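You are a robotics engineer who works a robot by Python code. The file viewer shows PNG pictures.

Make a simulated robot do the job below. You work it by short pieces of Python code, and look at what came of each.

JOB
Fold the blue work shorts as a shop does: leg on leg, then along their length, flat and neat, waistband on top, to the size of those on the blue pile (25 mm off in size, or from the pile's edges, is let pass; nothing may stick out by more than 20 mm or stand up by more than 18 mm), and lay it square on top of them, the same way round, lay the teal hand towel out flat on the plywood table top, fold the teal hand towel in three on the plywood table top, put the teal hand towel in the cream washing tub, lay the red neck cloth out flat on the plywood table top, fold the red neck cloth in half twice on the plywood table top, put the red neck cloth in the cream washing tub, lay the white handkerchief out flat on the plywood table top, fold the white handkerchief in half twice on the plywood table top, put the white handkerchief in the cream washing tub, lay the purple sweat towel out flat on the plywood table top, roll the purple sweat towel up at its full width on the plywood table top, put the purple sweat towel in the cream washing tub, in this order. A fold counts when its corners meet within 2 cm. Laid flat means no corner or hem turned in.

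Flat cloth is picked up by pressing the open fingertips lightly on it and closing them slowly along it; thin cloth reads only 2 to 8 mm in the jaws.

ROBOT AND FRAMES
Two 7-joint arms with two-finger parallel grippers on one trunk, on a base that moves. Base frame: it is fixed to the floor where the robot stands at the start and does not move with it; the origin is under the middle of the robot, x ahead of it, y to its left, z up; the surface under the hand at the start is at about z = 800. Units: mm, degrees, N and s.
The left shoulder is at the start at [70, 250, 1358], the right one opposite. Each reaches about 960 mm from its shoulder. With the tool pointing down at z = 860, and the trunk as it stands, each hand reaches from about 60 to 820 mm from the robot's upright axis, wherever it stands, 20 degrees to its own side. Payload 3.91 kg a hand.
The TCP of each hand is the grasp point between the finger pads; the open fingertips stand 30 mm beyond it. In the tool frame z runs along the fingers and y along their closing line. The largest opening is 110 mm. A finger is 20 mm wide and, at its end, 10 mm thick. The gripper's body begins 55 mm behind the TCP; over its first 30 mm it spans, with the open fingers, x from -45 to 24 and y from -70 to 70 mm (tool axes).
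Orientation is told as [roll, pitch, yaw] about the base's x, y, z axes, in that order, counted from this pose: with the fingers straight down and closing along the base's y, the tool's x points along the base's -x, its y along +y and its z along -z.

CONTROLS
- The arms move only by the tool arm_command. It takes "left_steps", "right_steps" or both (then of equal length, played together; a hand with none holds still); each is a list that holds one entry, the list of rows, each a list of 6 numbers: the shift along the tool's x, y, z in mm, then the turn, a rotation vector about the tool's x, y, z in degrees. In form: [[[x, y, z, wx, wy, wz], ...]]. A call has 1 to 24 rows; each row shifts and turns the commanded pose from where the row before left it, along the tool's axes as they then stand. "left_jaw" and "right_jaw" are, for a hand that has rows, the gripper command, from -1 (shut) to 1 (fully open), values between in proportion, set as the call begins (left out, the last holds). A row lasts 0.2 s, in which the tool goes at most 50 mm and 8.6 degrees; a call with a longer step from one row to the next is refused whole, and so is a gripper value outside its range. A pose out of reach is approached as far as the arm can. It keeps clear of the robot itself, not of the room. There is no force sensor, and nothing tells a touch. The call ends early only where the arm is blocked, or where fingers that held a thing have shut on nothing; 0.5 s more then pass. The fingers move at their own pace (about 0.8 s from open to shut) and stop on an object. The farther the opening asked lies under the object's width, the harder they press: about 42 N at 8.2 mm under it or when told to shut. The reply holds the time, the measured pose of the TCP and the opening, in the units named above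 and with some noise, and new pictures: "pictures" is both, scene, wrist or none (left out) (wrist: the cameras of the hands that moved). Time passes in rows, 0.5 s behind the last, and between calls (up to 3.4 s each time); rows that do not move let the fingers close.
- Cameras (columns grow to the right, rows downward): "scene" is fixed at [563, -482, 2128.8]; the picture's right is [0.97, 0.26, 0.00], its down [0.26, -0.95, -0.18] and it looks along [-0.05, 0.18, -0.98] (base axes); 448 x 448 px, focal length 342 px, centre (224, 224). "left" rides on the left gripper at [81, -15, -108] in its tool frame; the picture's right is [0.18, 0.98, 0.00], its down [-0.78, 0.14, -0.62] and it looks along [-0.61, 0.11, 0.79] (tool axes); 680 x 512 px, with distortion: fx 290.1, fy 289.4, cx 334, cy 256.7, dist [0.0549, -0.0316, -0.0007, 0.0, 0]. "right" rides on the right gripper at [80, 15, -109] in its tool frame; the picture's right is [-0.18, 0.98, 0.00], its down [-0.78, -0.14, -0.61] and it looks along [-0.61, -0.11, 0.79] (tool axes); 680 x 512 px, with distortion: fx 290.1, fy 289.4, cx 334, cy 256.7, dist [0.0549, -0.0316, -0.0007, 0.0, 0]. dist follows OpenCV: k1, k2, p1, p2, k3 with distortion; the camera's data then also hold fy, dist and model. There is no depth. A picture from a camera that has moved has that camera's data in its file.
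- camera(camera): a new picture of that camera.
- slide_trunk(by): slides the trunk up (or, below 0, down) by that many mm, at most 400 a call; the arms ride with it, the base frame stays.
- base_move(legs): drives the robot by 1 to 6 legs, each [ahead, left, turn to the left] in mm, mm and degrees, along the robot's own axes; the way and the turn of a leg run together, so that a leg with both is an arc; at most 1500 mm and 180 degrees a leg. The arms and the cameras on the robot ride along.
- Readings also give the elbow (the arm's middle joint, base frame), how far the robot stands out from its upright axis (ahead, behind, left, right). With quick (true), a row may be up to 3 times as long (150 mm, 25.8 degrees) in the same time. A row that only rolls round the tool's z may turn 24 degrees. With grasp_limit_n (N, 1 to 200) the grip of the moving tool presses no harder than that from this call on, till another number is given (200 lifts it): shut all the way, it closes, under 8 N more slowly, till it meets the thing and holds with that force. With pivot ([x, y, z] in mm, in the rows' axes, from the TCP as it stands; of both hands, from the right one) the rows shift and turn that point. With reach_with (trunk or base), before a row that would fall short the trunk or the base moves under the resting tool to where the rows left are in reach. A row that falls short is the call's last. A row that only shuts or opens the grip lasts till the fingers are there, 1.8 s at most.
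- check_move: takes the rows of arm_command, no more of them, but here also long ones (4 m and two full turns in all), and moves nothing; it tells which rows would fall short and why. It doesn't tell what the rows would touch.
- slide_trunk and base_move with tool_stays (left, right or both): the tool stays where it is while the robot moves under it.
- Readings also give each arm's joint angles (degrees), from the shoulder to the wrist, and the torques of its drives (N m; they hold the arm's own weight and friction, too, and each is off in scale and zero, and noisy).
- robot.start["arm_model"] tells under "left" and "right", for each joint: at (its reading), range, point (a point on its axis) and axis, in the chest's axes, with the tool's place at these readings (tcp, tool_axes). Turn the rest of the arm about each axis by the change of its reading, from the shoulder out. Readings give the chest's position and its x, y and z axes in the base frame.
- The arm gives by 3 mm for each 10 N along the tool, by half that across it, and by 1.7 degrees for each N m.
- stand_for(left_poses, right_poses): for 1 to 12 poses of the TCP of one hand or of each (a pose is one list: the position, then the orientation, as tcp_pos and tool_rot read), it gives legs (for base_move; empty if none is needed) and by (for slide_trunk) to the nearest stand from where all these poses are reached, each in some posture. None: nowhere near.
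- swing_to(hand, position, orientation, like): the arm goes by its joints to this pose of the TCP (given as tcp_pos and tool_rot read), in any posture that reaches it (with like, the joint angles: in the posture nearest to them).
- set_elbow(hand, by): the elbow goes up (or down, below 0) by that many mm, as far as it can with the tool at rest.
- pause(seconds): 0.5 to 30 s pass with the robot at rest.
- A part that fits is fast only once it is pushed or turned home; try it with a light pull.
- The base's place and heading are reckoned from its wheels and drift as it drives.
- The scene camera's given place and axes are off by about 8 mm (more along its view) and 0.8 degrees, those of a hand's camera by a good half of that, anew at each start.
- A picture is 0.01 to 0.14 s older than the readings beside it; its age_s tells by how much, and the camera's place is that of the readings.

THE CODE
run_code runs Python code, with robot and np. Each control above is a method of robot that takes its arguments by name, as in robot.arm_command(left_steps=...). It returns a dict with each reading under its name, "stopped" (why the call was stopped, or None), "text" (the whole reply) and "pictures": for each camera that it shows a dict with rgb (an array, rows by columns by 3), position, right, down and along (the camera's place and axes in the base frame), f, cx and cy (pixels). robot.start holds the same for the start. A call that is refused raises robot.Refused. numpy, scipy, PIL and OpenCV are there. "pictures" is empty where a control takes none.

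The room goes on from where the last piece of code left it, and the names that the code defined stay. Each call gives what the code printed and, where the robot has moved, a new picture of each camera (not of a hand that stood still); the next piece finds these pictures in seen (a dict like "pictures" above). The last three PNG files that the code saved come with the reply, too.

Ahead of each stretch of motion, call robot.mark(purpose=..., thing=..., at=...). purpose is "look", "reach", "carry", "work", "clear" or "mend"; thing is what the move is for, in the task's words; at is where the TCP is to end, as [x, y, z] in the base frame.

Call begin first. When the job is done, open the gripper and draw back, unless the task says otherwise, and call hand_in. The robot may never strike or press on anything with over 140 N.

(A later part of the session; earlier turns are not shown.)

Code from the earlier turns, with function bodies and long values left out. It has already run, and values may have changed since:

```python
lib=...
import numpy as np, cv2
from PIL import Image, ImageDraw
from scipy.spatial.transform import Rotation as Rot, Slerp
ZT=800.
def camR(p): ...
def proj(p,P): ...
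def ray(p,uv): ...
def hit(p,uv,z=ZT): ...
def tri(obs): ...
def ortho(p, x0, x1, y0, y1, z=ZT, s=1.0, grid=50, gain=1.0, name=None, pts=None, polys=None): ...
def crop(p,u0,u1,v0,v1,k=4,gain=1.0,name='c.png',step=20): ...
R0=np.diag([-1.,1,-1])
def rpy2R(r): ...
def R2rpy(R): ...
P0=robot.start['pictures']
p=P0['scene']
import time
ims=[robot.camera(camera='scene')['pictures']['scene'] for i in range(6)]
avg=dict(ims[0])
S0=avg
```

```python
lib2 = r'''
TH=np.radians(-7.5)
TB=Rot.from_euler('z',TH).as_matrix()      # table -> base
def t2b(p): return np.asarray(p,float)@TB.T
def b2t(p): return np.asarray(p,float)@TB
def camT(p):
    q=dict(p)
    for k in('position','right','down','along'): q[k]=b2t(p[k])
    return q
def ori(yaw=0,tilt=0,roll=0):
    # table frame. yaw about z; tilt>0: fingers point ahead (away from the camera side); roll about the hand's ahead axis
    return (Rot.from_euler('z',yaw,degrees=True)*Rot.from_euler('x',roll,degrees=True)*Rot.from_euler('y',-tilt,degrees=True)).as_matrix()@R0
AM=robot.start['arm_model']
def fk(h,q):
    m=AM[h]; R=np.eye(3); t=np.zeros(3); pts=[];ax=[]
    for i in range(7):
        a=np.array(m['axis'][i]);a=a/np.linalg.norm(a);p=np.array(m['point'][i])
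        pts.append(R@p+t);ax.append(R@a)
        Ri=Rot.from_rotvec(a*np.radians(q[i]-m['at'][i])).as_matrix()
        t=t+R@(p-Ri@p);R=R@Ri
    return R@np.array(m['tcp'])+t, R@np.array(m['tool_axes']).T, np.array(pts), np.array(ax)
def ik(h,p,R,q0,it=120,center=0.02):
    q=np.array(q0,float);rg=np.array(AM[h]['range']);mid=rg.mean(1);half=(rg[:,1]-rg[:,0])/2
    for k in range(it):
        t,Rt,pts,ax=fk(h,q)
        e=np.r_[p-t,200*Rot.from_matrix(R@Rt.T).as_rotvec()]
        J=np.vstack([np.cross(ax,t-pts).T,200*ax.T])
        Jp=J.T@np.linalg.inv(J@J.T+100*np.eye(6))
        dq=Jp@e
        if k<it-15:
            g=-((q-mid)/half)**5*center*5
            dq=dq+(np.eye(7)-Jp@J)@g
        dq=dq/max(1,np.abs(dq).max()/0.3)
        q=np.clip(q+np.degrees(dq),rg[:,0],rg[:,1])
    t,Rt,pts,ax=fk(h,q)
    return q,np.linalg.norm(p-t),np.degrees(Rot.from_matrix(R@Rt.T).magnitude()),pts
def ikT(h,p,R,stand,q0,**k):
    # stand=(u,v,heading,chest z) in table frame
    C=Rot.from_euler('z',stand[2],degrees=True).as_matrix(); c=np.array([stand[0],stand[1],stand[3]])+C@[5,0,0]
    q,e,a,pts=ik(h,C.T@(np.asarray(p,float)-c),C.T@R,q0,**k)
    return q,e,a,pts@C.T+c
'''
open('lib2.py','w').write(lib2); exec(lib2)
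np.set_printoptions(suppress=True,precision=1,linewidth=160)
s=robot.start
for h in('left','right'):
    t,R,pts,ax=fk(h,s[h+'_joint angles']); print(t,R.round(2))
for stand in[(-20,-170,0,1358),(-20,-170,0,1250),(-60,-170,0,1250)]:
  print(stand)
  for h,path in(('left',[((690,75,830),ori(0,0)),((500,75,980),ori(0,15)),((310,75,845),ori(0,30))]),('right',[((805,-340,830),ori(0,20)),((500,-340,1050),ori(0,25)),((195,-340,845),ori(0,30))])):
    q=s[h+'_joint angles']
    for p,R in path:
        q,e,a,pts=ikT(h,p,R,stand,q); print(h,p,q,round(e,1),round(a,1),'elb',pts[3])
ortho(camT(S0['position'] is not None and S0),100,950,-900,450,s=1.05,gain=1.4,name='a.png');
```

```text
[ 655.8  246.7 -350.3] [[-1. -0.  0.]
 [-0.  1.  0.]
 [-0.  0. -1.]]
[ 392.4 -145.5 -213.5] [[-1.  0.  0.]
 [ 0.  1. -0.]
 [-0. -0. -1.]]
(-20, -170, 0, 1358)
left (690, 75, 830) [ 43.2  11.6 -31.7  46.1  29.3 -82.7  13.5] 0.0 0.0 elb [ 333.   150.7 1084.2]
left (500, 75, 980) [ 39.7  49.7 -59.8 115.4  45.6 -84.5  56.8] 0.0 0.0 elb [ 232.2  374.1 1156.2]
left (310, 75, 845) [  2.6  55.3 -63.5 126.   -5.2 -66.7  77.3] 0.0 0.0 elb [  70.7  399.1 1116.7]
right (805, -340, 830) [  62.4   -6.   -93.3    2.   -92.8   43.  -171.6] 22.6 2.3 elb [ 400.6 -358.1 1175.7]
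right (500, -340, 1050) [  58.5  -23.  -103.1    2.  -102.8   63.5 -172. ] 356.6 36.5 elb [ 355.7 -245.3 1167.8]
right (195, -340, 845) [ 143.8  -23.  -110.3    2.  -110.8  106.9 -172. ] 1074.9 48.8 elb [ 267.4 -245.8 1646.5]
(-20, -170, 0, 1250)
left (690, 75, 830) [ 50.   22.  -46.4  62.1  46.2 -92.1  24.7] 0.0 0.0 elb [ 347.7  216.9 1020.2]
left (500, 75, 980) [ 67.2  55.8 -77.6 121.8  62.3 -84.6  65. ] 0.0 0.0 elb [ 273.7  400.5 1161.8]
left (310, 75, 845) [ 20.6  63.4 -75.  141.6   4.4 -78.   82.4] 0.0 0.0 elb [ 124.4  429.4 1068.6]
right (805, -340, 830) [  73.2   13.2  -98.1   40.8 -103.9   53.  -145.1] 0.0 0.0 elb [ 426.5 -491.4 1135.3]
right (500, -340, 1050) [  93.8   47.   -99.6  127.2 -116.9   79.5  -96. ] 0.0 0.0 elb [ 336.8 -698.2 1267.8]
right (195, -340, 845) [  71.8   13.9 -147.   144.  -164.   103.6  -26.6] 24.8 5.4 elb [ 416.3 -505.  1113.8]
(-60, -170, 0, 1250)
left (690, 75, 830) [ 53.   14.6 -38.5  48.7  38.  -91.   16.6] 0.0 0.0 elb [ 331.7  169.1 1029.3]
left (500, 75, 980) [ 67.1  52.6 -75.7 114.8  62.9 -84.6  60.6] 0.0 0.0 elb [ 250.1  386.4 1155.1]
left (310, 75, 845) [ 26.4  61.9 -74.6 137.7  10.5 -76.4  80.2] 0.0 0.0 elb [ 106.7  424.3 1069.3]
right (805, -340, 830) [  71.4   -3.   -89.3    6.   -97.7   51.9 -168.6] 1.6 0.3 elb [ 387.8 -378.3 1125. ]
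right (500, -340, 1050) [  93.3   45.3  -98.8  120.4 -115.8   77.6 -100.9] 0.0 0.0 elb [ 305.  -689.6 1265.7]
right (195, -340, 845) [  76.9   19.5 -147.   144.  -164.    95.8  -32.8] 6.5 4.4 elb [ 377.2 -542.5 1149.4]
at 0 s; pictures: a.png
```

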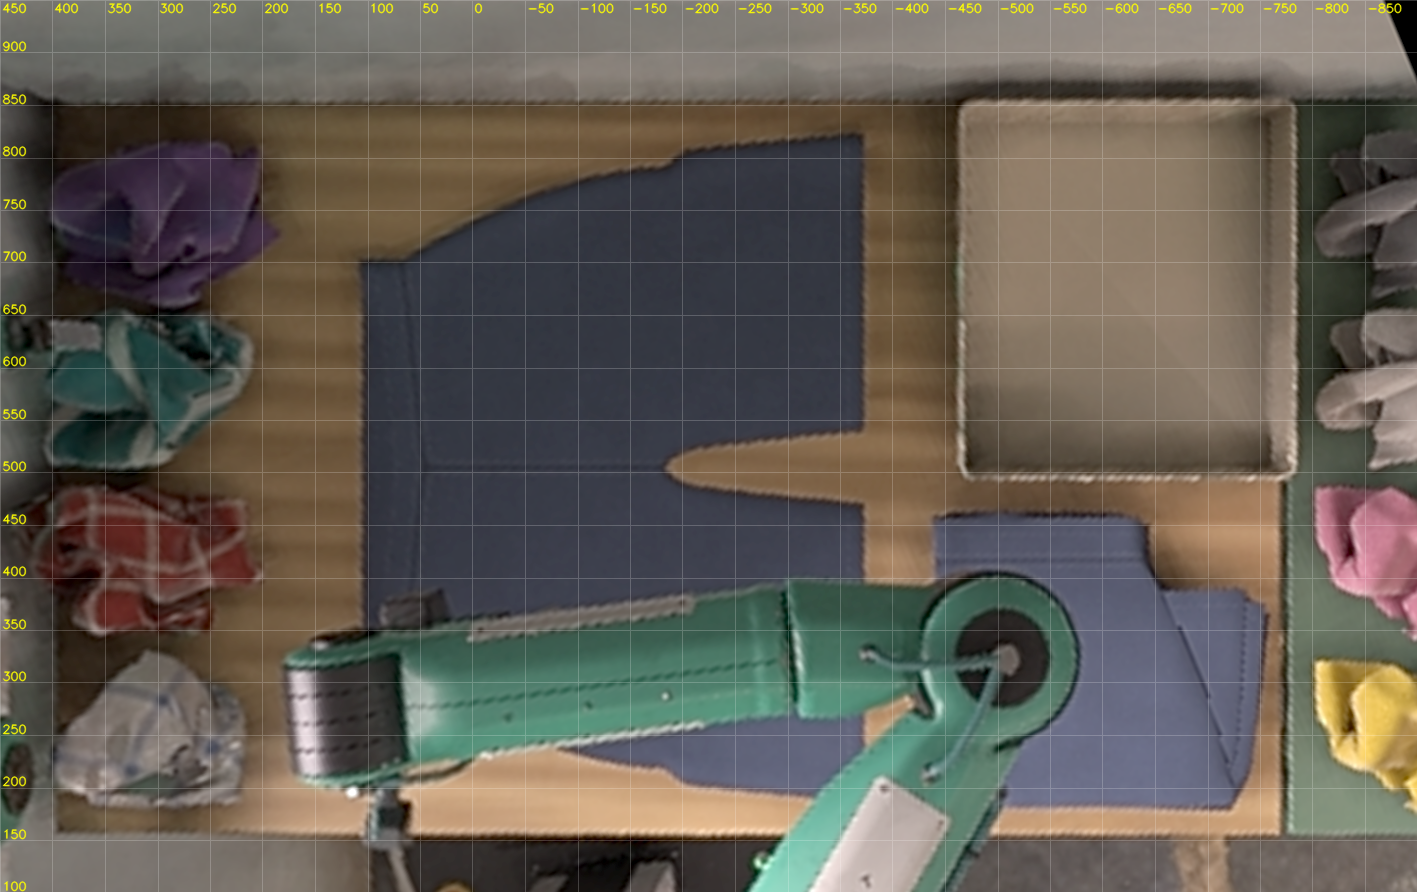

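```python
lib3 = r'''
from scipy.interpolate import PchipInterpolator
ST={'cmd':{},'last':None,'pics':[]}
HN={'L':'left','R':'right'}
def meas(h,r=None):
    r=r or ST['last']; h=HN.get(h,h)
    return b2t(r[h+'_tcp_pos']), TB.T@rpy2R(r[h+'_tool_rot'])
def sync(hs='LR'):
    for h in hs: ST['cmd'][h]=meas(h)
def ytr(R):
    e=Rot.from_matrix(R@R0.T).as_euler('ZXY',degrees=True); return np.array([e[0],-e[2],e[1]])
def note(r,show=True,hs='LR'):
    if 'left_tcp_pos' in r: ST['last']=r
    for k,p in r.get('pictures',{}).items():
        q=camT(p);q['name']=k;q['t']=r.get('t');ST['pics'].append(q);ST[k]=q
    if r.get('stopped'): print('STOPPED:',r['stopped'])
    if show: status(hs)
    return r
def status(hs='LR'):
    r=ST['last']
    for h in hs:
        p,R=meas(h);n=HN[h];c=ST['cmd'].get(h,(p,R))
        print(h,'t',r['t'],p,ytr(R),'err',p-c[0],'%.1f'%np.degrees(Rot.from_matrix(R@c[1].T).magnitude()),'w',r[n+'_width'],'q',np.round(r[n+'_joint angles']).astype(int),'elb',b2t(r[n+'_elbow']).round())
def base():
    r=ST['last'];x,y,h=r['robot x, y, heading'];p=b2t([x,y,0]);return np.array([p[0],p[1],h-np.degrees(TH),r['chest position'][2]])
def mark(purpose,thing,at): robot.mark(purpose=purpose,thing=thing,at=[round(float(a),1) for a in t2b(at)])
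def snap(*names):
    for n in names: note(robot.camera(camera=n),False)
    return [ST[n] for n in names] if len(names)>1 else ST[names[0]]
def snapavg(n,k=4):
    L=[camT(robot.camera(camera=n)['pictures'][n]) for i in range(k)]
    q=dict(L[0]);q['rgb']=np.mean([l['rgb'] for l in L],0).round().astype(np.uint8)
    for a in('position','right','down','along'): q[a]=np.mean([l[a] for l in L],0)
    q['name']=n;q['t']=ST['last']['t'];ST[n]=q;ST['pics'].append(q);return q
def plan(L=None,R=None,step=45,rot=7.5,smooth=True):
    W={h:w for h,w in(('L',L),('R',R)) if w is not None}
    N=len(next(iter(W.values())))
    steps=np.broadcast_to(np.asarray(step,float),(N,))
    F={};K={}
    for h,w in W.items():
        assert len(w)==N
        ps=[ST['cmd'][h][0]];Rs=[ST['cmd'][h][1]]
        for e in w:
            if e is None: ps.append(ps[-1]);Rs.append(Rs[-1])
            elif isinstance(e,tuple) and len(e)==2: ps.append(np.asarray(e[0],float));Rs.append(e[1])
            else: ps.append(np.asarray(e,float));Rs.append(Rs[-1])
        K[h]=(np.array(ps),Rs)
    d=np.max([np.linalg.norm(np.diff(K[h][0],axis=0),axis=1) for h in W],0)
    kn=np.r_[0,np.cumsum(np.sqrt(np.maximum(d,3)))]
    for h in W:
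        ps,Rs=K[h]
        fp=PchipInterpolator(kn,ps,axis=0) if smooth and N>1 else (lambda s,ps=ps:np.stack([np.interp(s,kn,ps[:,i]) for i in range(3)],-1))
        F[h]=(fp,Slerp(kn,Rot.from_matrix(np.array(Rs))))
    s=np.concatenate([np.linspace(kn[i],kn[i+1],41)[:-1] for i in range(N)]+[[kn[-1]]])
    seg=np.repeat(np.arange(N),40)
    c=np.full(len(s)-1,1e-6)
    for h,(fp,fr) in F.items():
        P=fp(s);Q=fr(s)
        c=np.maximum(c,np.linalg.norm(np.diff(P,axis=0),axis=1)/steps[seg]);c=np.maximum(c,np.degrees((Q[:-1].inv()*Q[1:]).magnitude())/rot)
    C=np.r_[0,np.cumsum(c)];n=max(1,int(np.ceil(C[-1]-1e-3)))
    sk=np.clip(np.interp(np.arange(1,n+1)*C[-1]/n,C,s),0,kn[-1])
    return {h:list(zip(fp(sk),fr(sk).as_matrix())) for h,(fp,fr) in F.items()}
def torows(h,poses,start=None):
    p,R=start or ST['cmd'][h];rows=[]
    for p2,R2 in poses:
        rows.append([float(a) for a in np.r_[R.T@(p2-p),Rot.from_matrix(R.T@R2).as_rotvec(degrees=True)]]);p,R=p2,R2
    return rows
def jaw(w): return float(np.clip(w/55.-1,-1,1))
def play(PL,wl=None,wr=None,show=True,hold=0,**kw):
    PL={h:list(v)+[v[-1]]*hold for h,v in PL.items()}
    n=len(next(iter(PL.values())));k=int(np.ceil(n/24));cuts=np.linspace(0,n,k+1).round().astype(int)
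    for i in range(k):
        a=dict(kw)
        for h,w in(('L',wl),('R',wr)):
            if h in PL:
                a[HN[h]+'_steps']=[torows(h,PL[h][cuts[i]:cuts[i+1]])]
                if w is not None and i==0: a[HN[h]+'_jaw']=jaw(w)
        r=robot.arm_command(**a)
        for h in PL: ST['cmd'][h]=PL[h][cuts[i+1]-1]
        note(r,False)
        bad=r.get('stopped') or any(np.linalg.norm(meas(h)[0]-ST['cmd'][h][0])>15 for h in PL)
        if bad:
            print(r['text'][:600]);status();sync(''.join(PL));raise RuntimeError('move fell short')
    if show: status(''.join(PL))
    return r
def move(L=None,R=None,wl=None,wr=None,step=45,rot=7.5,smooth=True,**kw):
    return play(plan(L,R,step,rot,smooth),wl,wr,**kw)
def grip(wl=None,wr=None,n=1,**kw):
    return play({h:[ST['cmd'][h]]*n for h,w in(('L',wl),('R',wr)) if w is not None},wl,wr,**kw)
def check(L=None,R=None,step=45,rot=7.5,smooth=True):
    PL=plan(L,R,step,rot,smooth);n=len(next(iter(PL.values())))
    idx=np.unique(np.linspace(0,n-1,min(n,24)).round().astype(int))
    r=robot.check_move(**{HN[h]+'_steps':[torows(h,[v[i] for i in idx])] for h,v in PL.items()})
    print(n,'rows:',r['text'][:900]);return r
def drive(u,v,hd=0,**kw):
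    b=base();dh=hd-b[2];d=Rot.from_euler('z',-b[2],degrees=True).apply([u-b[0],v-b[1],0])
    r=robot.base_move(legs=[[float(d[0]),float(d[1]),float(dh)]],**kw);note(r,False);sync();status();print('base',base());return r
def trunk(by,**kw):
    r=robot.slide_trunk(by=by,**kw);note(r,False);sync();status();print('base',base());return r
def swing(h,p,R,like=None):
    kw={} if like is None else dict(like=[float(a) for a in like])
    r=robot.swing_to(hand=HN[h],position=[float(a) for a in t2b(p)],orientation=[float(a) for a in R2rpy(TB@R)],**kw)
    note(r,False);ST['cmd'][h]=(np.asarray(p,float),R);status(h);return r
def tq(h): return np.array(ST['last'][HN[h]+'_joint torques'])
'''
open('lib3.py','w').write(lib3); exec(lib3)
note(robot.start,False); sync(); status(); print(base())
S0=camT(S0); L0=ST['left']; Rr0=ST['right']
mark('reach','blue work shorts',(700,75,900))
t0=time.time()
r=drive(-10,-220,0); print(r['text'][:300]); print(time.time()-t0)
```

```text
L t 0.0 [ 625.9  330.7 1002.1] [ 7.9 -0.   0.2] err [0. 0. 0.] 0.0 w 110.1 q [  36    8  -10   81   14 -116   10] elb [ 280.  339. 1051.]
R t 0.0 [ 417.2  -93.  1141.3] [7.1 0.4 0. ] err [0. 0. 0.] 0.0 w 110.1 q [ 74  43 -77 133 -98  99 -92] elb [ 426. -459. 1276.]
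[   0.7    0.4    7.4 1357.7]
L t 2.3 [ 638.5   29.3 1001.8] [ 0.6 -0.   0.2] err [0. 0. 0.] 0.0 w 110.1 q [  36    8  -10   81   14 -116   10] elb [ 297.   82. 1051.]
R t 2.3 [ 377.4 -364.3 1141.1] [-0.2  0.3  0. ] err [0. 0. 0.] 0.0 w 110.1 q [ 74  44 -77 133 -98  99 -92] elb [ 339. -729. 1276.]
base [ -21.1 -220.    -0.1 1357.8]
t: 2.3
left_tcp_pos: [636.9, -54.3, 1001.8]
left_tool_rot: [0.2, 0.0, -6.9]
left_width: 110.1
left_joint angles: [36.5, 7.7, -10.3, 81.1, 13.5, -115.7, 10.2]
left_joint torques: [20.95, 2.38, 3.04, 7.88, 0.01, -0.18, 0.1]
left_elbow: [305.0, 43.0, 1051.0]
right_tcp_pos: [326.6, -410.4, 1141.1]
right
1.2679247856140137
at 2 s; pictures: scene, right, left
```

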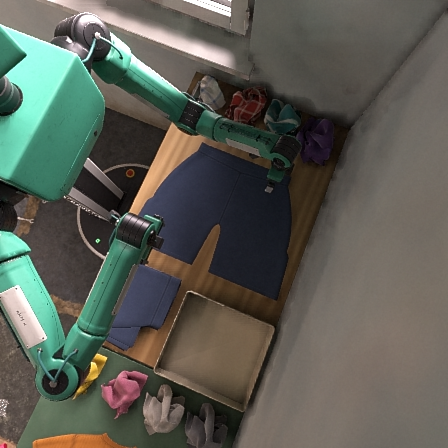

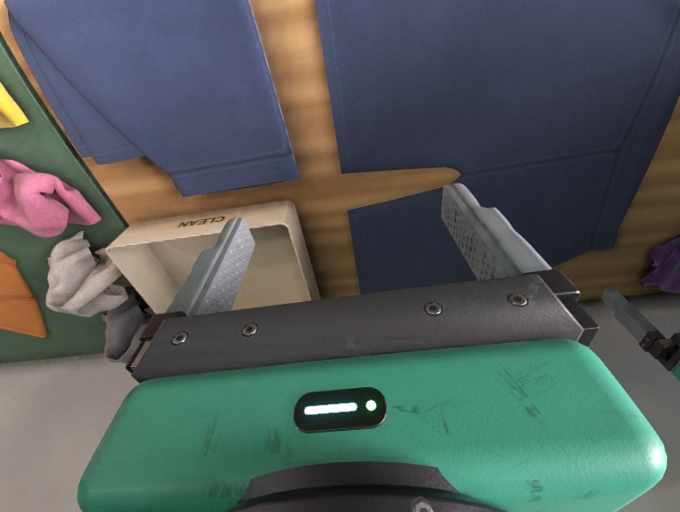

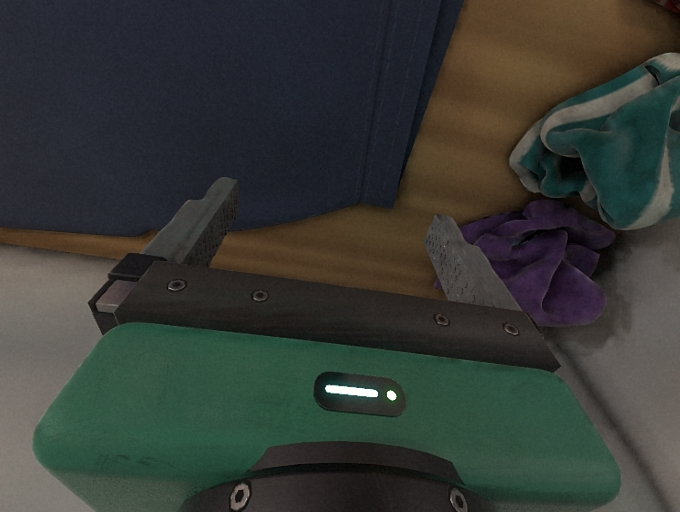

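```python
R1=snapavg('right');L1=snapavg('left');S1=snapavg('scene')
ortho(R1,130,720,-850,150,s=1.4,gain=1.3,name='a.png')
crop(R1,0,340,0,280,k=4,gain=1.3,name='b.png')
ortho(L1,500,900,-200,400,s=2,gain=1.8,name='c.png');
```

```text
at 2 s; pictures: a.png, b.png, c.png
```

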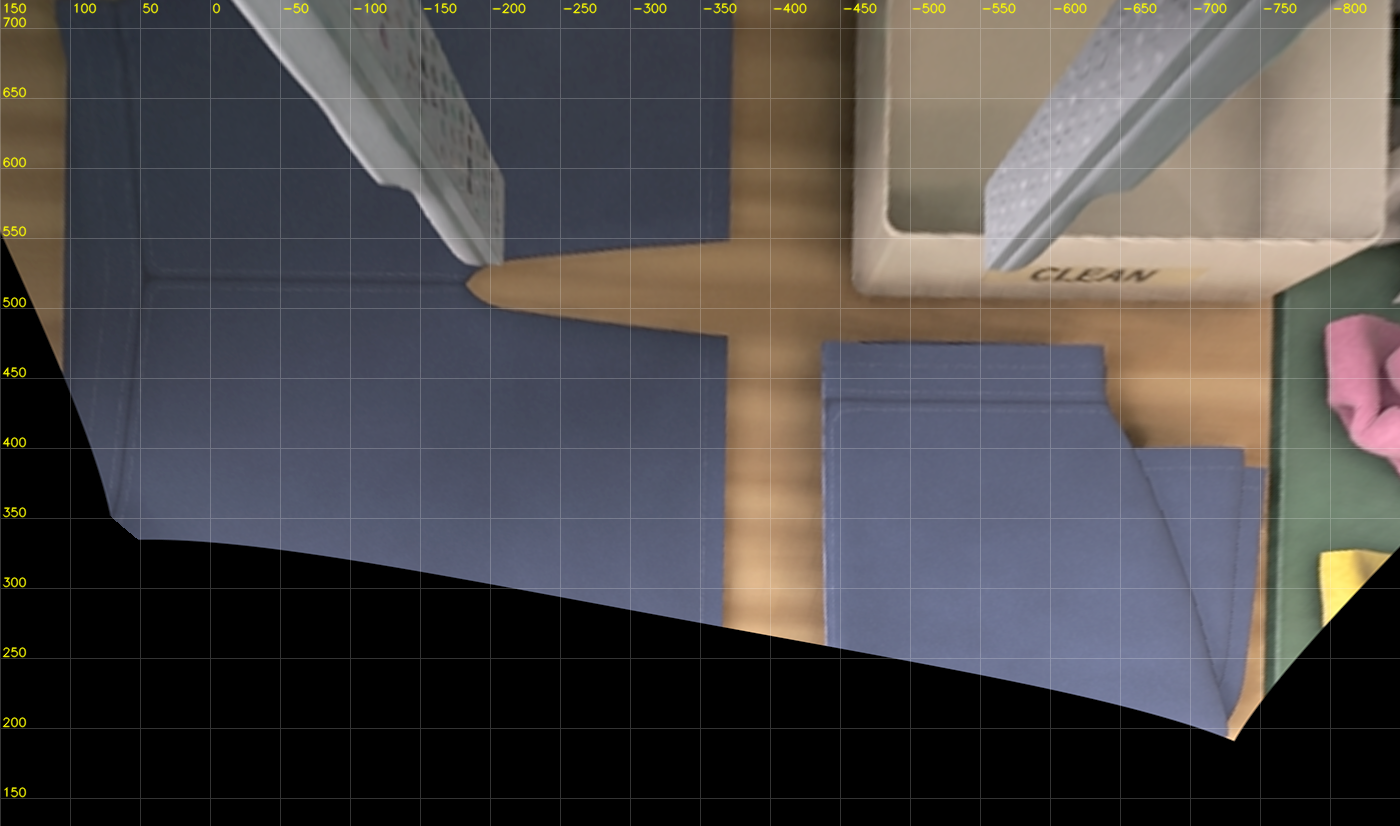

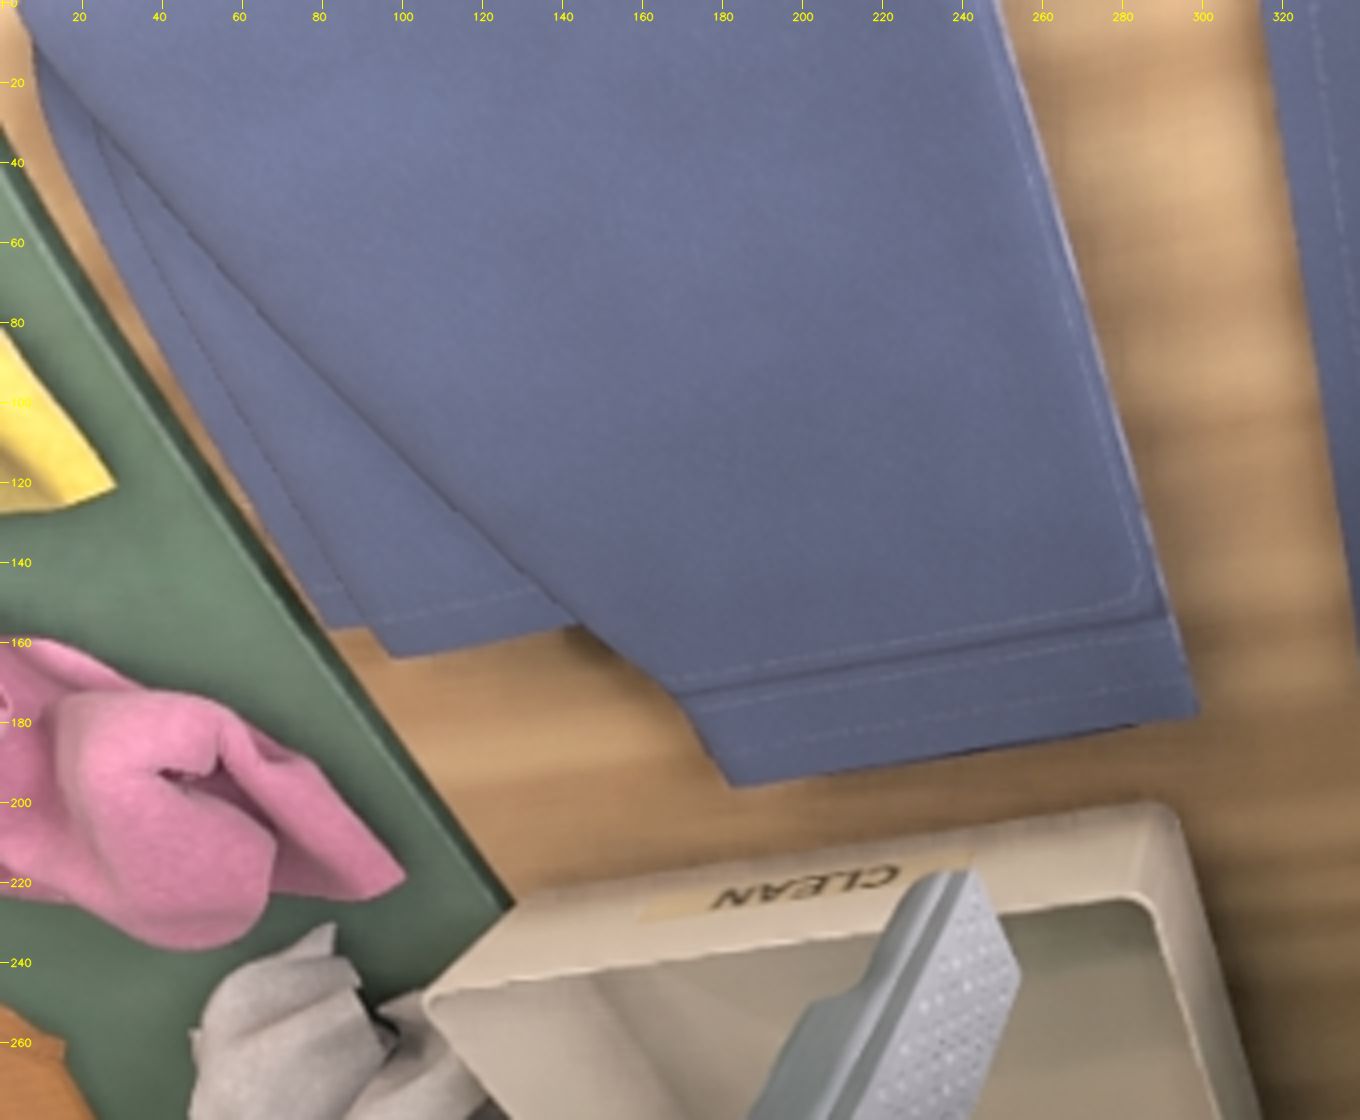

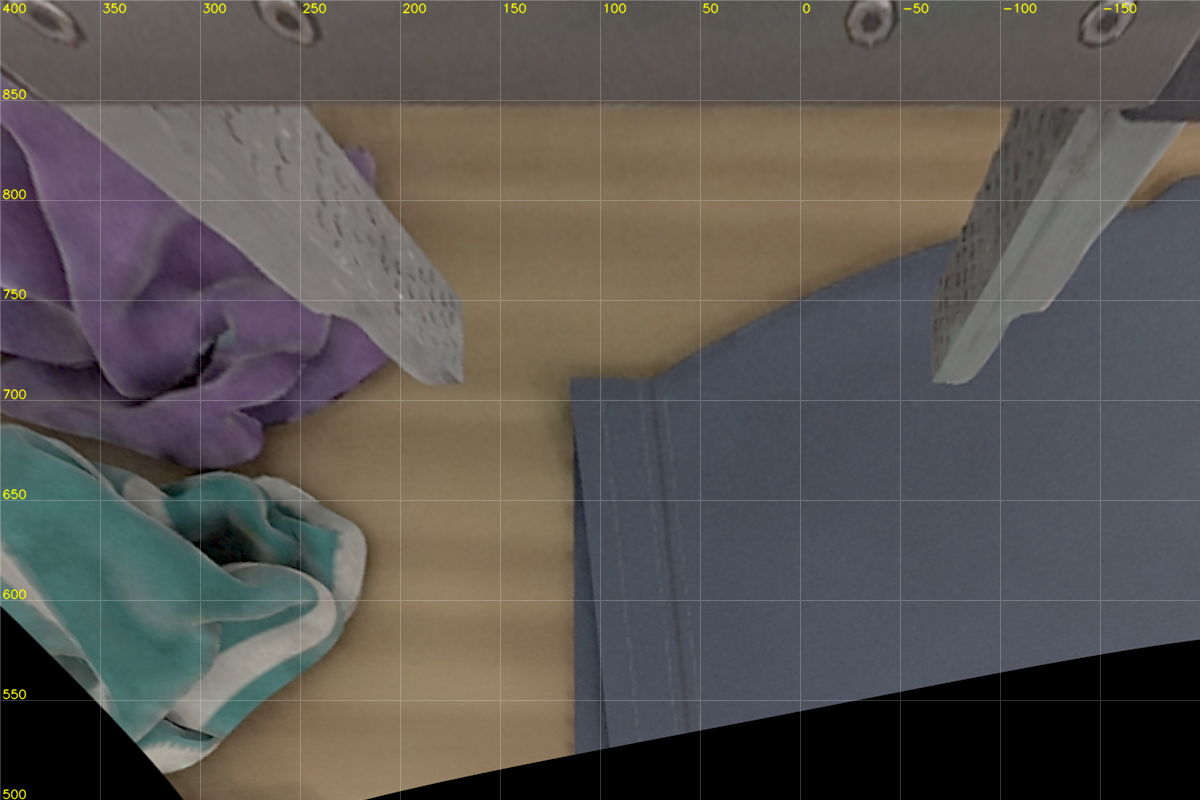

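```python
def sub(p,uv,w=4):
    g=cv2.cvtColor(p['rgb'],cv2.COLOR_RGB2LAB)[...,2].astype(np.float32)
    c=np.array([[uv]],np.float32);cv2.cornerSubPix(g,c,(w,w),(-1,-1),(3,40,0.01));return c[0,0]
for n,a,b in [('crotch',(283,173),(459,176)),('hemN',(156,154.5),(341,172)),('hemF',(174,196),(348,211)),('pile',(102,152),(299,177.5))]:
    a=sub(Rr0,a);b=sub(R1,b);print(n,a,b,tri([(Rr0,a),(R1,b)]))
print('tub',tri([(Rr0,(75,201)),(R1,(286,225))]))
for z in(800,810,820):
  print(z,[hit(R1,uv,z)[:2] for uv in[(299,177.5),(183,196),(98,163.5),(82,157),(6,8)]])
print(hit(L1,sub(L1,(393,208))),hit(L0,sub(L0,(108,142))))
ortho(S1,100,950,-900,450,s=1.05,gain=1.4,name='a.png');
```

```text
crotch [283.7 172.7] [460.8 173.8] (array([ 519.5, -179.2,  791.1]), [1.4, 1.4])
hemN [156.8 154.4] [341.2 173. ] (array([ 481.2, -369.7,  792. ]), [1.5, 1.5])
hemF [174.1 195.6] [347.1 210.3] (array([ 550.4, -370.8,  792.7]), [1.5, 1.5])
pile [103.4 152.2] [299.7 177.9] (array([ 468.9, -434.4,  811.2]), [2.0, 2.0])
tub (array([ 514. , -462. ,  872.9]), [1.1, 1.1])
800 [array([ 474.6, -438. ]), array([ 472.2, -636.8]), array([ 398.8, -736.9]), array([ 385.5, -753.9]), array([ 202.4, -727.9])]
810 [array([ 470.6, -436. ]), array([ 468.3, -630.4]), array([ 396.5, -728.2]), array([ 383.5, -744.9]), array([ 204.5, -719.5])]
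820 [array([ 466.6, -434. ]), array([ 464.4, -624. ]), array([ 394.2, -719.6]), array([ 381.5, -735.9]), array([ 206.6, -711.1])]
[711.  115.1 800. ] [712.1 115.8 800. ]
at 2 s; pictures: a.png
```

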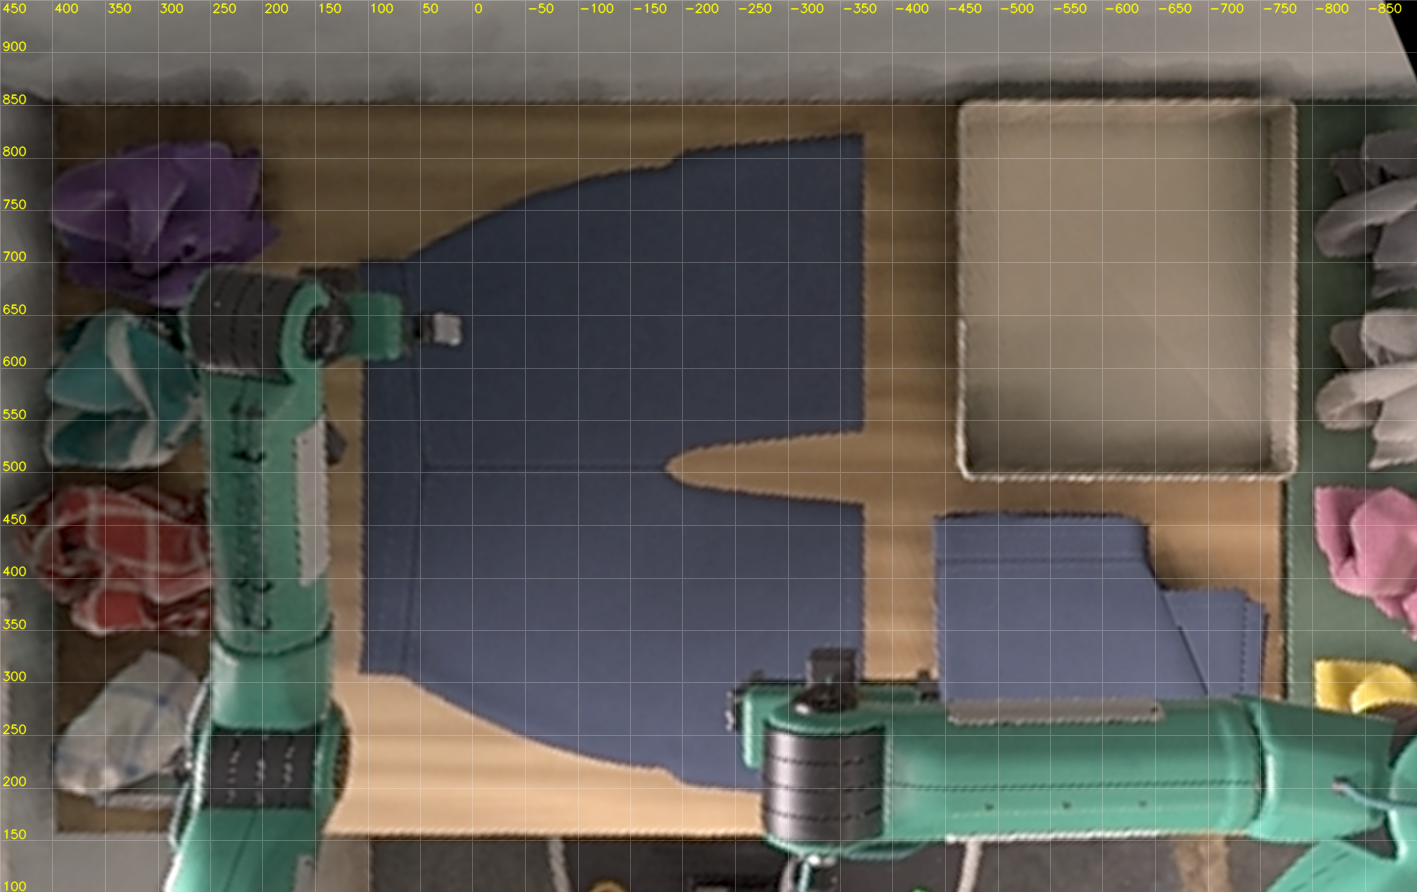

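```python
def fkT(h,q,st=None):
    st=base() if st is None else st
    C=Rot.from_euler('z',st[2],degrees=True).as_matrix(); c=np.array([st[0],st[1],st[3]])+C@[5,0,0]
    t,R,pts,ax=fk(HN[h],q); return C@t+c,C@R,pts@C.T+c
st=base();st[3]=1270
q0=np.array(ST['last']['right_joint angles'])
for tgt in[(700,-340,950),(760,-340,920)]:
    q1,e,a,pts=ikT('right',tgt,ori(0,20),st,[50,25,-40,60,40,-70,20]);print(q1,e,a,pts[3])
    for s in np.linspace(0,1,9):
        t,R,pts=fkT('R',q0+(q1-q0)*s,st);print('  ',t,R[:,2].round(2),pts[5])
q=q1
for p,R in(((820,-340,832),ori(0,20)),((515,-340,1050),ori(0,25)),((210,-340,845),ori(0,30))):
    q,e,a,pts=ikT('right',p,R,st,q);print(q,round(e,1),round(a,1),pts[3])
```

```text
[ 64.2  23.9 -70.8  79.6  50.1 -80.7  51.7] 4.858782460041413e-13 3.3282272755754034e-14 [ 387.5 -615.4 1115.6]
   [ 376.6 -366.7 1057. ] [ 0.  0. -1.] [ 374.  -366.8 1247. ]
   [ 359.3 -279.1 1074.2] [-0.3  0.4 -0.9] [ 412.4 -357.7 1238.9]
   [ 378.1 -204.2 1131.1] [-0.4  0.8 -0.5] [ 449.7 -350.4 1229. ]
   [ 448.8 -159.8 1195. ] [-0.2  1.  -0.1] [ 485.6 -344.9 1217.3]
   [ 558.3 -156.4 1227.5] [0.2 1.  0.1] [ 519.9 -340.9 1203.7]
   [ 670.5 -190.7 1204. ] [0.6 0.8 0.1] [ 552.3 -338.6 1188. ]
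   [ 743.5 -246.2 1128.1] [ 0.8  0.5 -0.2] [ 582.4 -337.7 1170.3]
   [ 752.1 -301.2 1029.7] [ 0.8  0.2 -0.6] [ 610.1 -338.2 1150.5]
   [ 700. -340.  950.] [ 0.3 -0.  -0.9] [ 635.  -340.  1128.6]
[ 62.1  15.6 -63.9  61.7  45.4 -76.4  40.6] 1.2710574864626038e-13 4.088156317877393e-14 [ 397.6 -560.9 1097.4]
   [ 376.6 -366.7 1057. ] [ 0.  0. -1.] [ 374.  -366.8 1247. ]
   [ 375.  -274.4 1075.3] [-0.3  0.4 -0.9] [ 425.1 -354.4 1240.2]
   [ 409.8 -195.6 1132.8] [-0.3  0.8 -0.5] [ 474.2 -345.  1231. ]
   [ 494.6 -151.5 1197.9] [-0.1  1.  -0.1] [ 521.  -338.5 1218.9]
   [ 615.5 -153.7 1231.1] [0.3 0.9 0.1] [ 564.7 -334.7 1203.2]
   [ 735.  -196.9 1205.8] [0.7 0.7 0.1] [ 604.7 -333.4 1183.5]
   [ 811.  -258.9 1123.2] [ 0.9  0.4 -0.2] [ 640.3 -334.1 1159.6]
   [ 817.8 -312.7 1013.4] [ 0.8  0.1 -0.6] [ 670.6 -336.5 1131.3]
   [ 760. -340.  920.] [ 0.3 -0.  -0.9] [ 695.  -340.  1098.6]
[ 65.2  -0.7 -64.4  21.2  49.4 -57.2  23.5] 0.0 0.0 [ 415.2 -447.4 1111.9]
[ 84.2  38.7 -91.7 121.8  58.6 -85.2  84.7] 0.0 0.0 [ 371.  -704.6 1238.5]
[ -3.3  37.  -72.7 140.5 -21.9 -96.1  72.6] 0.0 0.0 [  35.8 -695.2  940.1]
at 2 s; pictures: none, as the robot has not moved
```

```python
mark('reach','blue work shorts',(820,-340,832))
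trunk(-90)
swing('R',(700,-340,950),ori(0,20),like=[64,24,-71,80,50,-81,52])
R2=snap('right')
check(L=[((700,82,865),ori(0,0))],R=[((812,-338,865),ori(0,20))])
check(L=[((702,82,828),ori(0,0))],R=[((822,-338,828),ori(0,20))])
ortho(R2,500,950,-650,-50,s=2,gain=1.5,name='a.png');
```

```text
L t 4.0 [638.1  29.7 912.8] [ 0.6 -0.   0.2] err [0. 0. 0.] 0.0 w 110.1 q [  36    8  -10   81   13 -116   10] elb [297.  83. 961.]
R t 4.0 [ 376.4 -364.4 1051.6] [-0.2  0.3  0. ] err [0. 0. 0.] 0.0 w 110.1 q [ 74  43 -77 134 -98  99 -92] elb [ 339. -729. 1187.]
base [ -21.  -219.9   -0.  1268. ]
R t 9.3 [ 700.1 -339.5  950. ] [ 0.2 20.   0. ] err [ 0.1  0.5 -0. ] 0.2 w 110.1 q [ 63  24 -68  81  49 -82  51] elb [ 382. -614. 1107.]
4 rows: every row is in reach
4 rows: every row is in reach
at 9 s; pictures: scene, right, left, a.png
```

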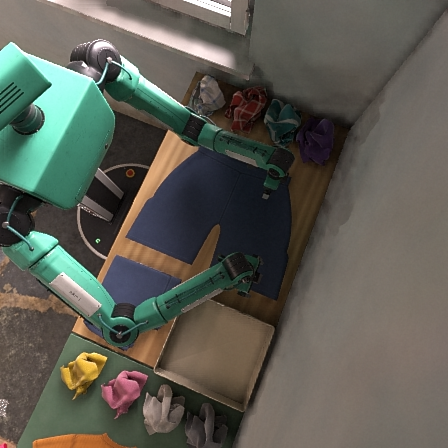

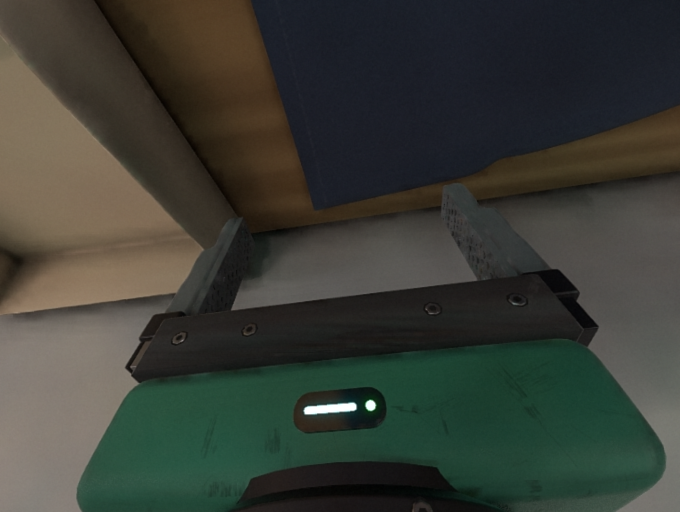

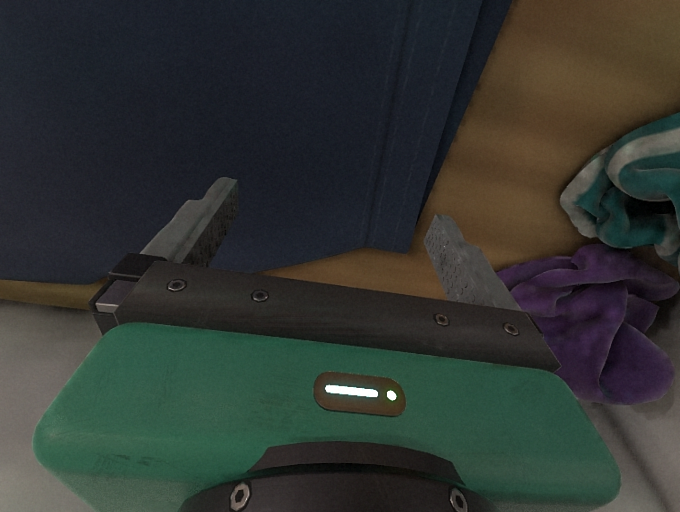

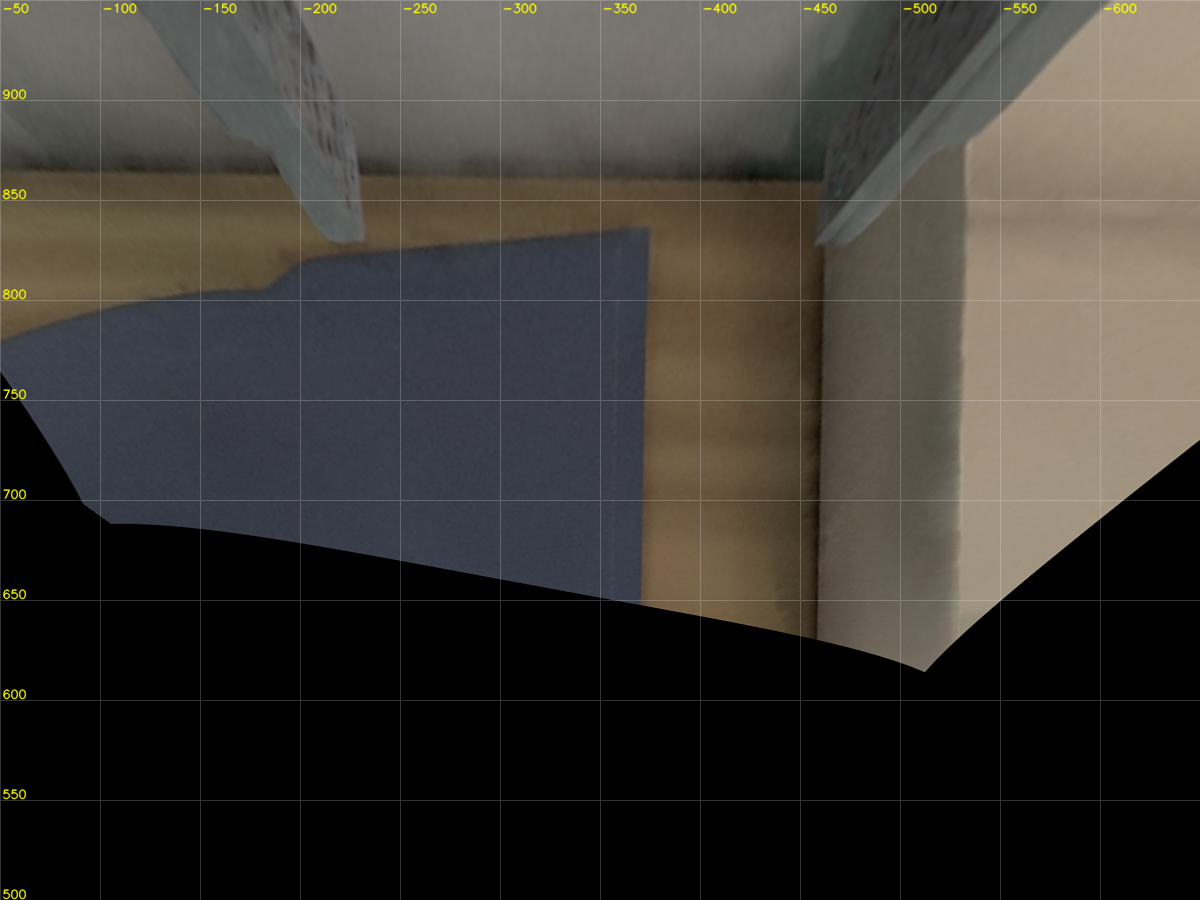

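```python
L2=snap('left')
mark('reach','blue work shorts',(820,-340,832))
move(L=[((700,84,850),ori(0,0))],R=[((812,-342,852),ori(0,20))],wl=44,wr=44,step=35)
L3=snapavg('left');R3=snapavg('right')
def tips(p,h,w):
    t,R=meas(h);return np.array([proj(p,t+R@[x,y*w/2,30]) for y in(-1,1) for x in(10,-10)])
print(tips(L3,'L',ST['last']['left_width']),tips(R3,'R',ST['last']['right_width']))
crop(L3,220,460,110,300,k=5,gain=2,name='a.png',step=10);crop(R3,220,460,110,300,k=5,gain=2,name='b.png',step=10)
print(tq('L').round(2).tolist(),tq('R').tolist())
```

```text
L t 11.4 [699.4  83.6 849.4] [0.  0.  0.3] err [-0.6 -0.4 -0.6] 0.3 w 43.8 q [  43   10  -10   59   14 -101    3] elb [328.  98. 992.]
R t 11.4 [ 812.3 -341.4  851.3] [ 0.1 20.   0.1] err [ 0.3  0.6 -0.7] 0.2 w 44.5 q [ 65   6 -67  36  49 -63  30] elb [ 411. -492. 1104.]
[[295.1 195.7]
 [291.7 227.8]
 [376.4 209.2]
 [367.1 239.3]] [[287.9 209.1]
 [297.4 239.3]
 [370.6 195.7]
 [374.1 227.8]]
[23.13, 4.11, 3.24, 8.34, 0.0, -0.15, 0.19] [41.68, -0.59, 4.2, 3.26, -0.23, 0.25, -0.1]
at 11 s; pictures: scene, right, left, a.png, b.png
```

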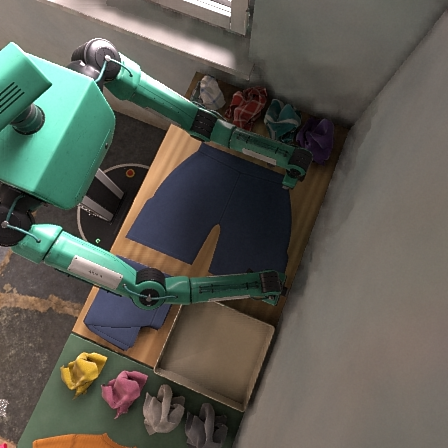

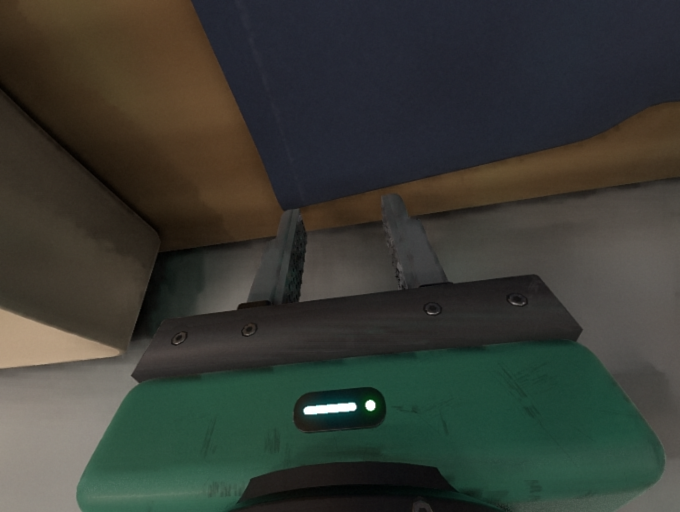

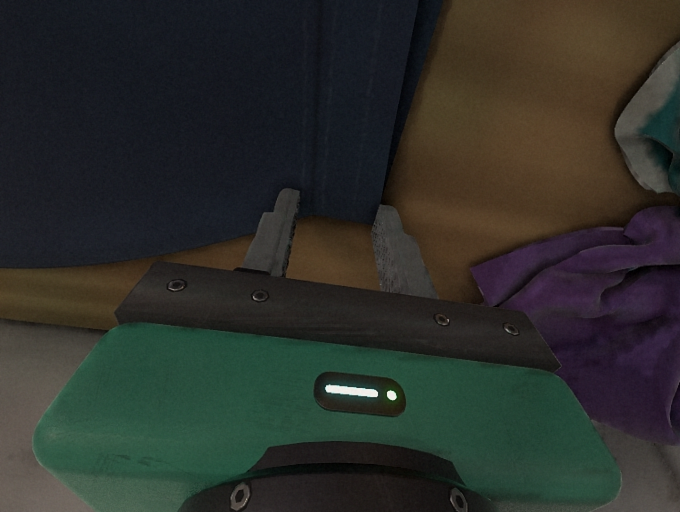

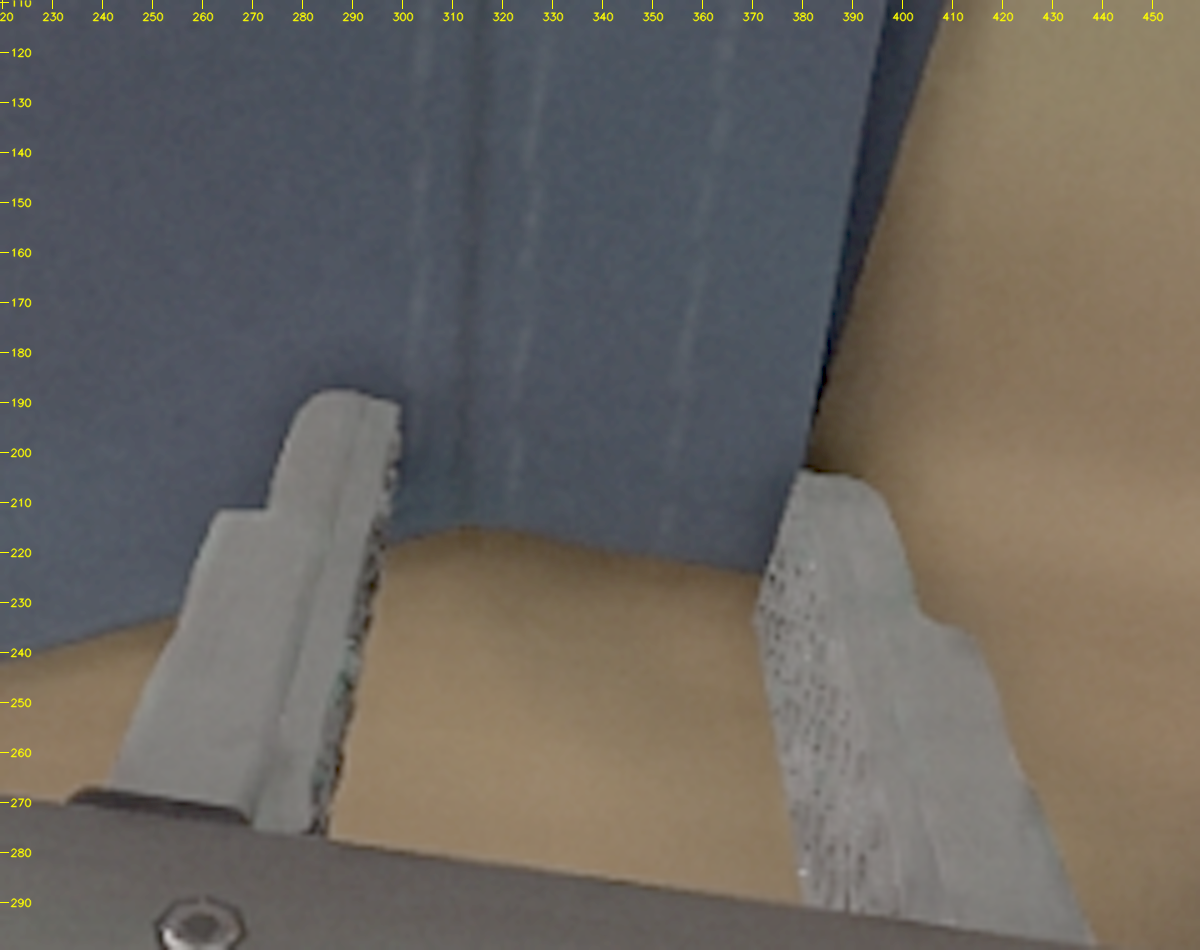

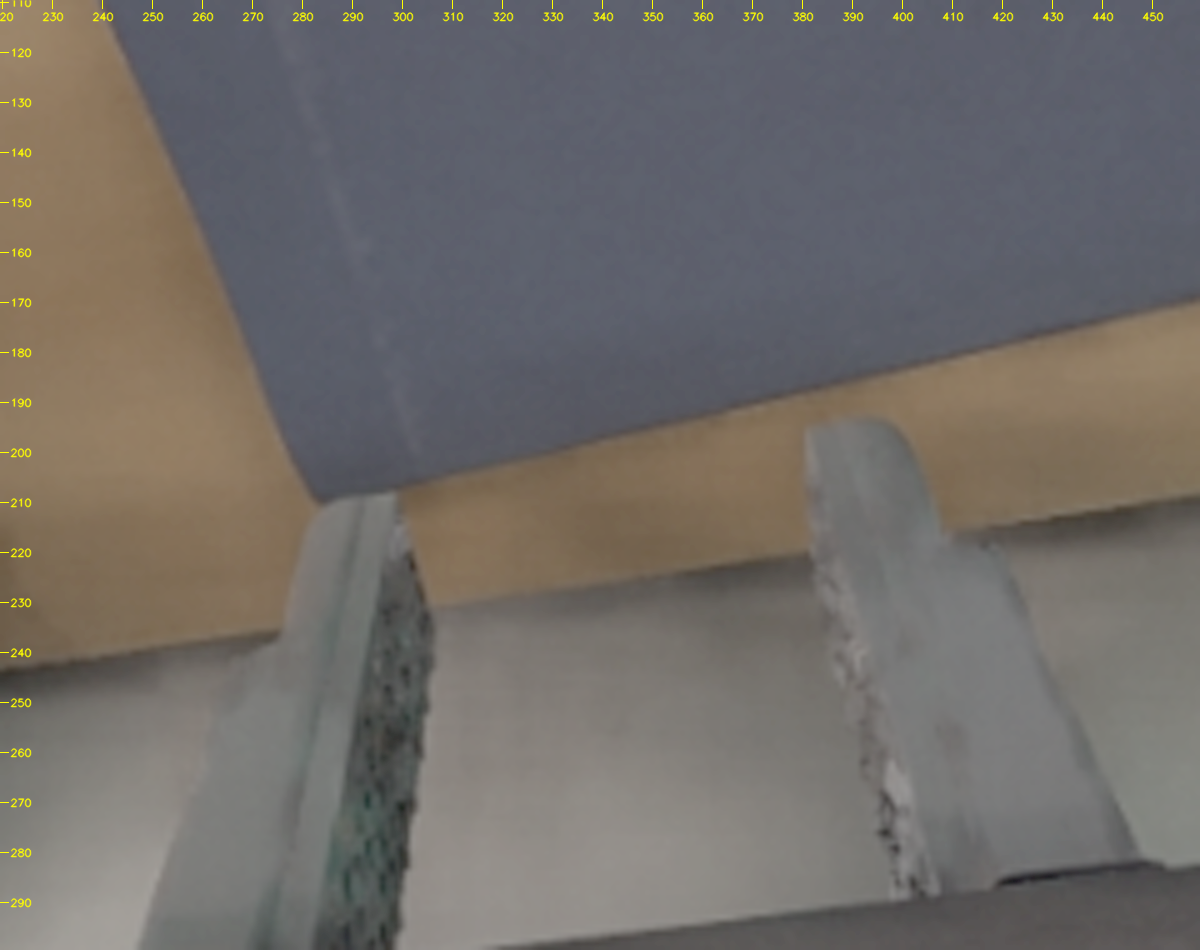

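```python
a=np.hstack([crop(L1,215,275,165,225,k=10,gain=2,name=None,step=10),crop(L1,410,470,200,260,k=10,gain=2,name=None,step=10)])
b=np.hstack([crop(R1,215,275,200,260,k=10,gain=1.2,name=None,step=10),crop(R1,420,480,165,225,k=10,gain=1.2,name=None,step=10)])
Image.fromarray(np.vstack([a,b])).save('a.png')
a=np.hstack([crop(L1,340,420,175,235,k=8,gain=2,name=None,step=10),crop(L2,350,430,220,280,k=8,gain=2,name=None,step=10)])
b=np.hstack([crop(R2,280,360,180,240,k=8,gain=2,name=None,step=10),crop(L0,50,130,110,170,k=8,gain=2,name=None,step=10)])
Image.fromarray(np.vstack([a,b])).save('b.png')
for h,p in(('L',L3),('R',R3)):
    t,R=meas(h);print(R.T@(p['position']-t),(camR(p)@R).round(4).tolist())
```

```text
[  80.8  -14.3 -109.1] [[0.1802, 0.9836, -0.0002], [-0.7749, 0.1419, -0.6159], [-0.6058, 0.1111, 0.7878]]
[  80.7   15.4 -108.9] [[-0.1764, 0.9843, -0.0016], [-0.7749, -0.1399, -0.6165], [-0.607, -0.1075, 0.7874]]
at 11 s; pictures: a.png, b.png
```

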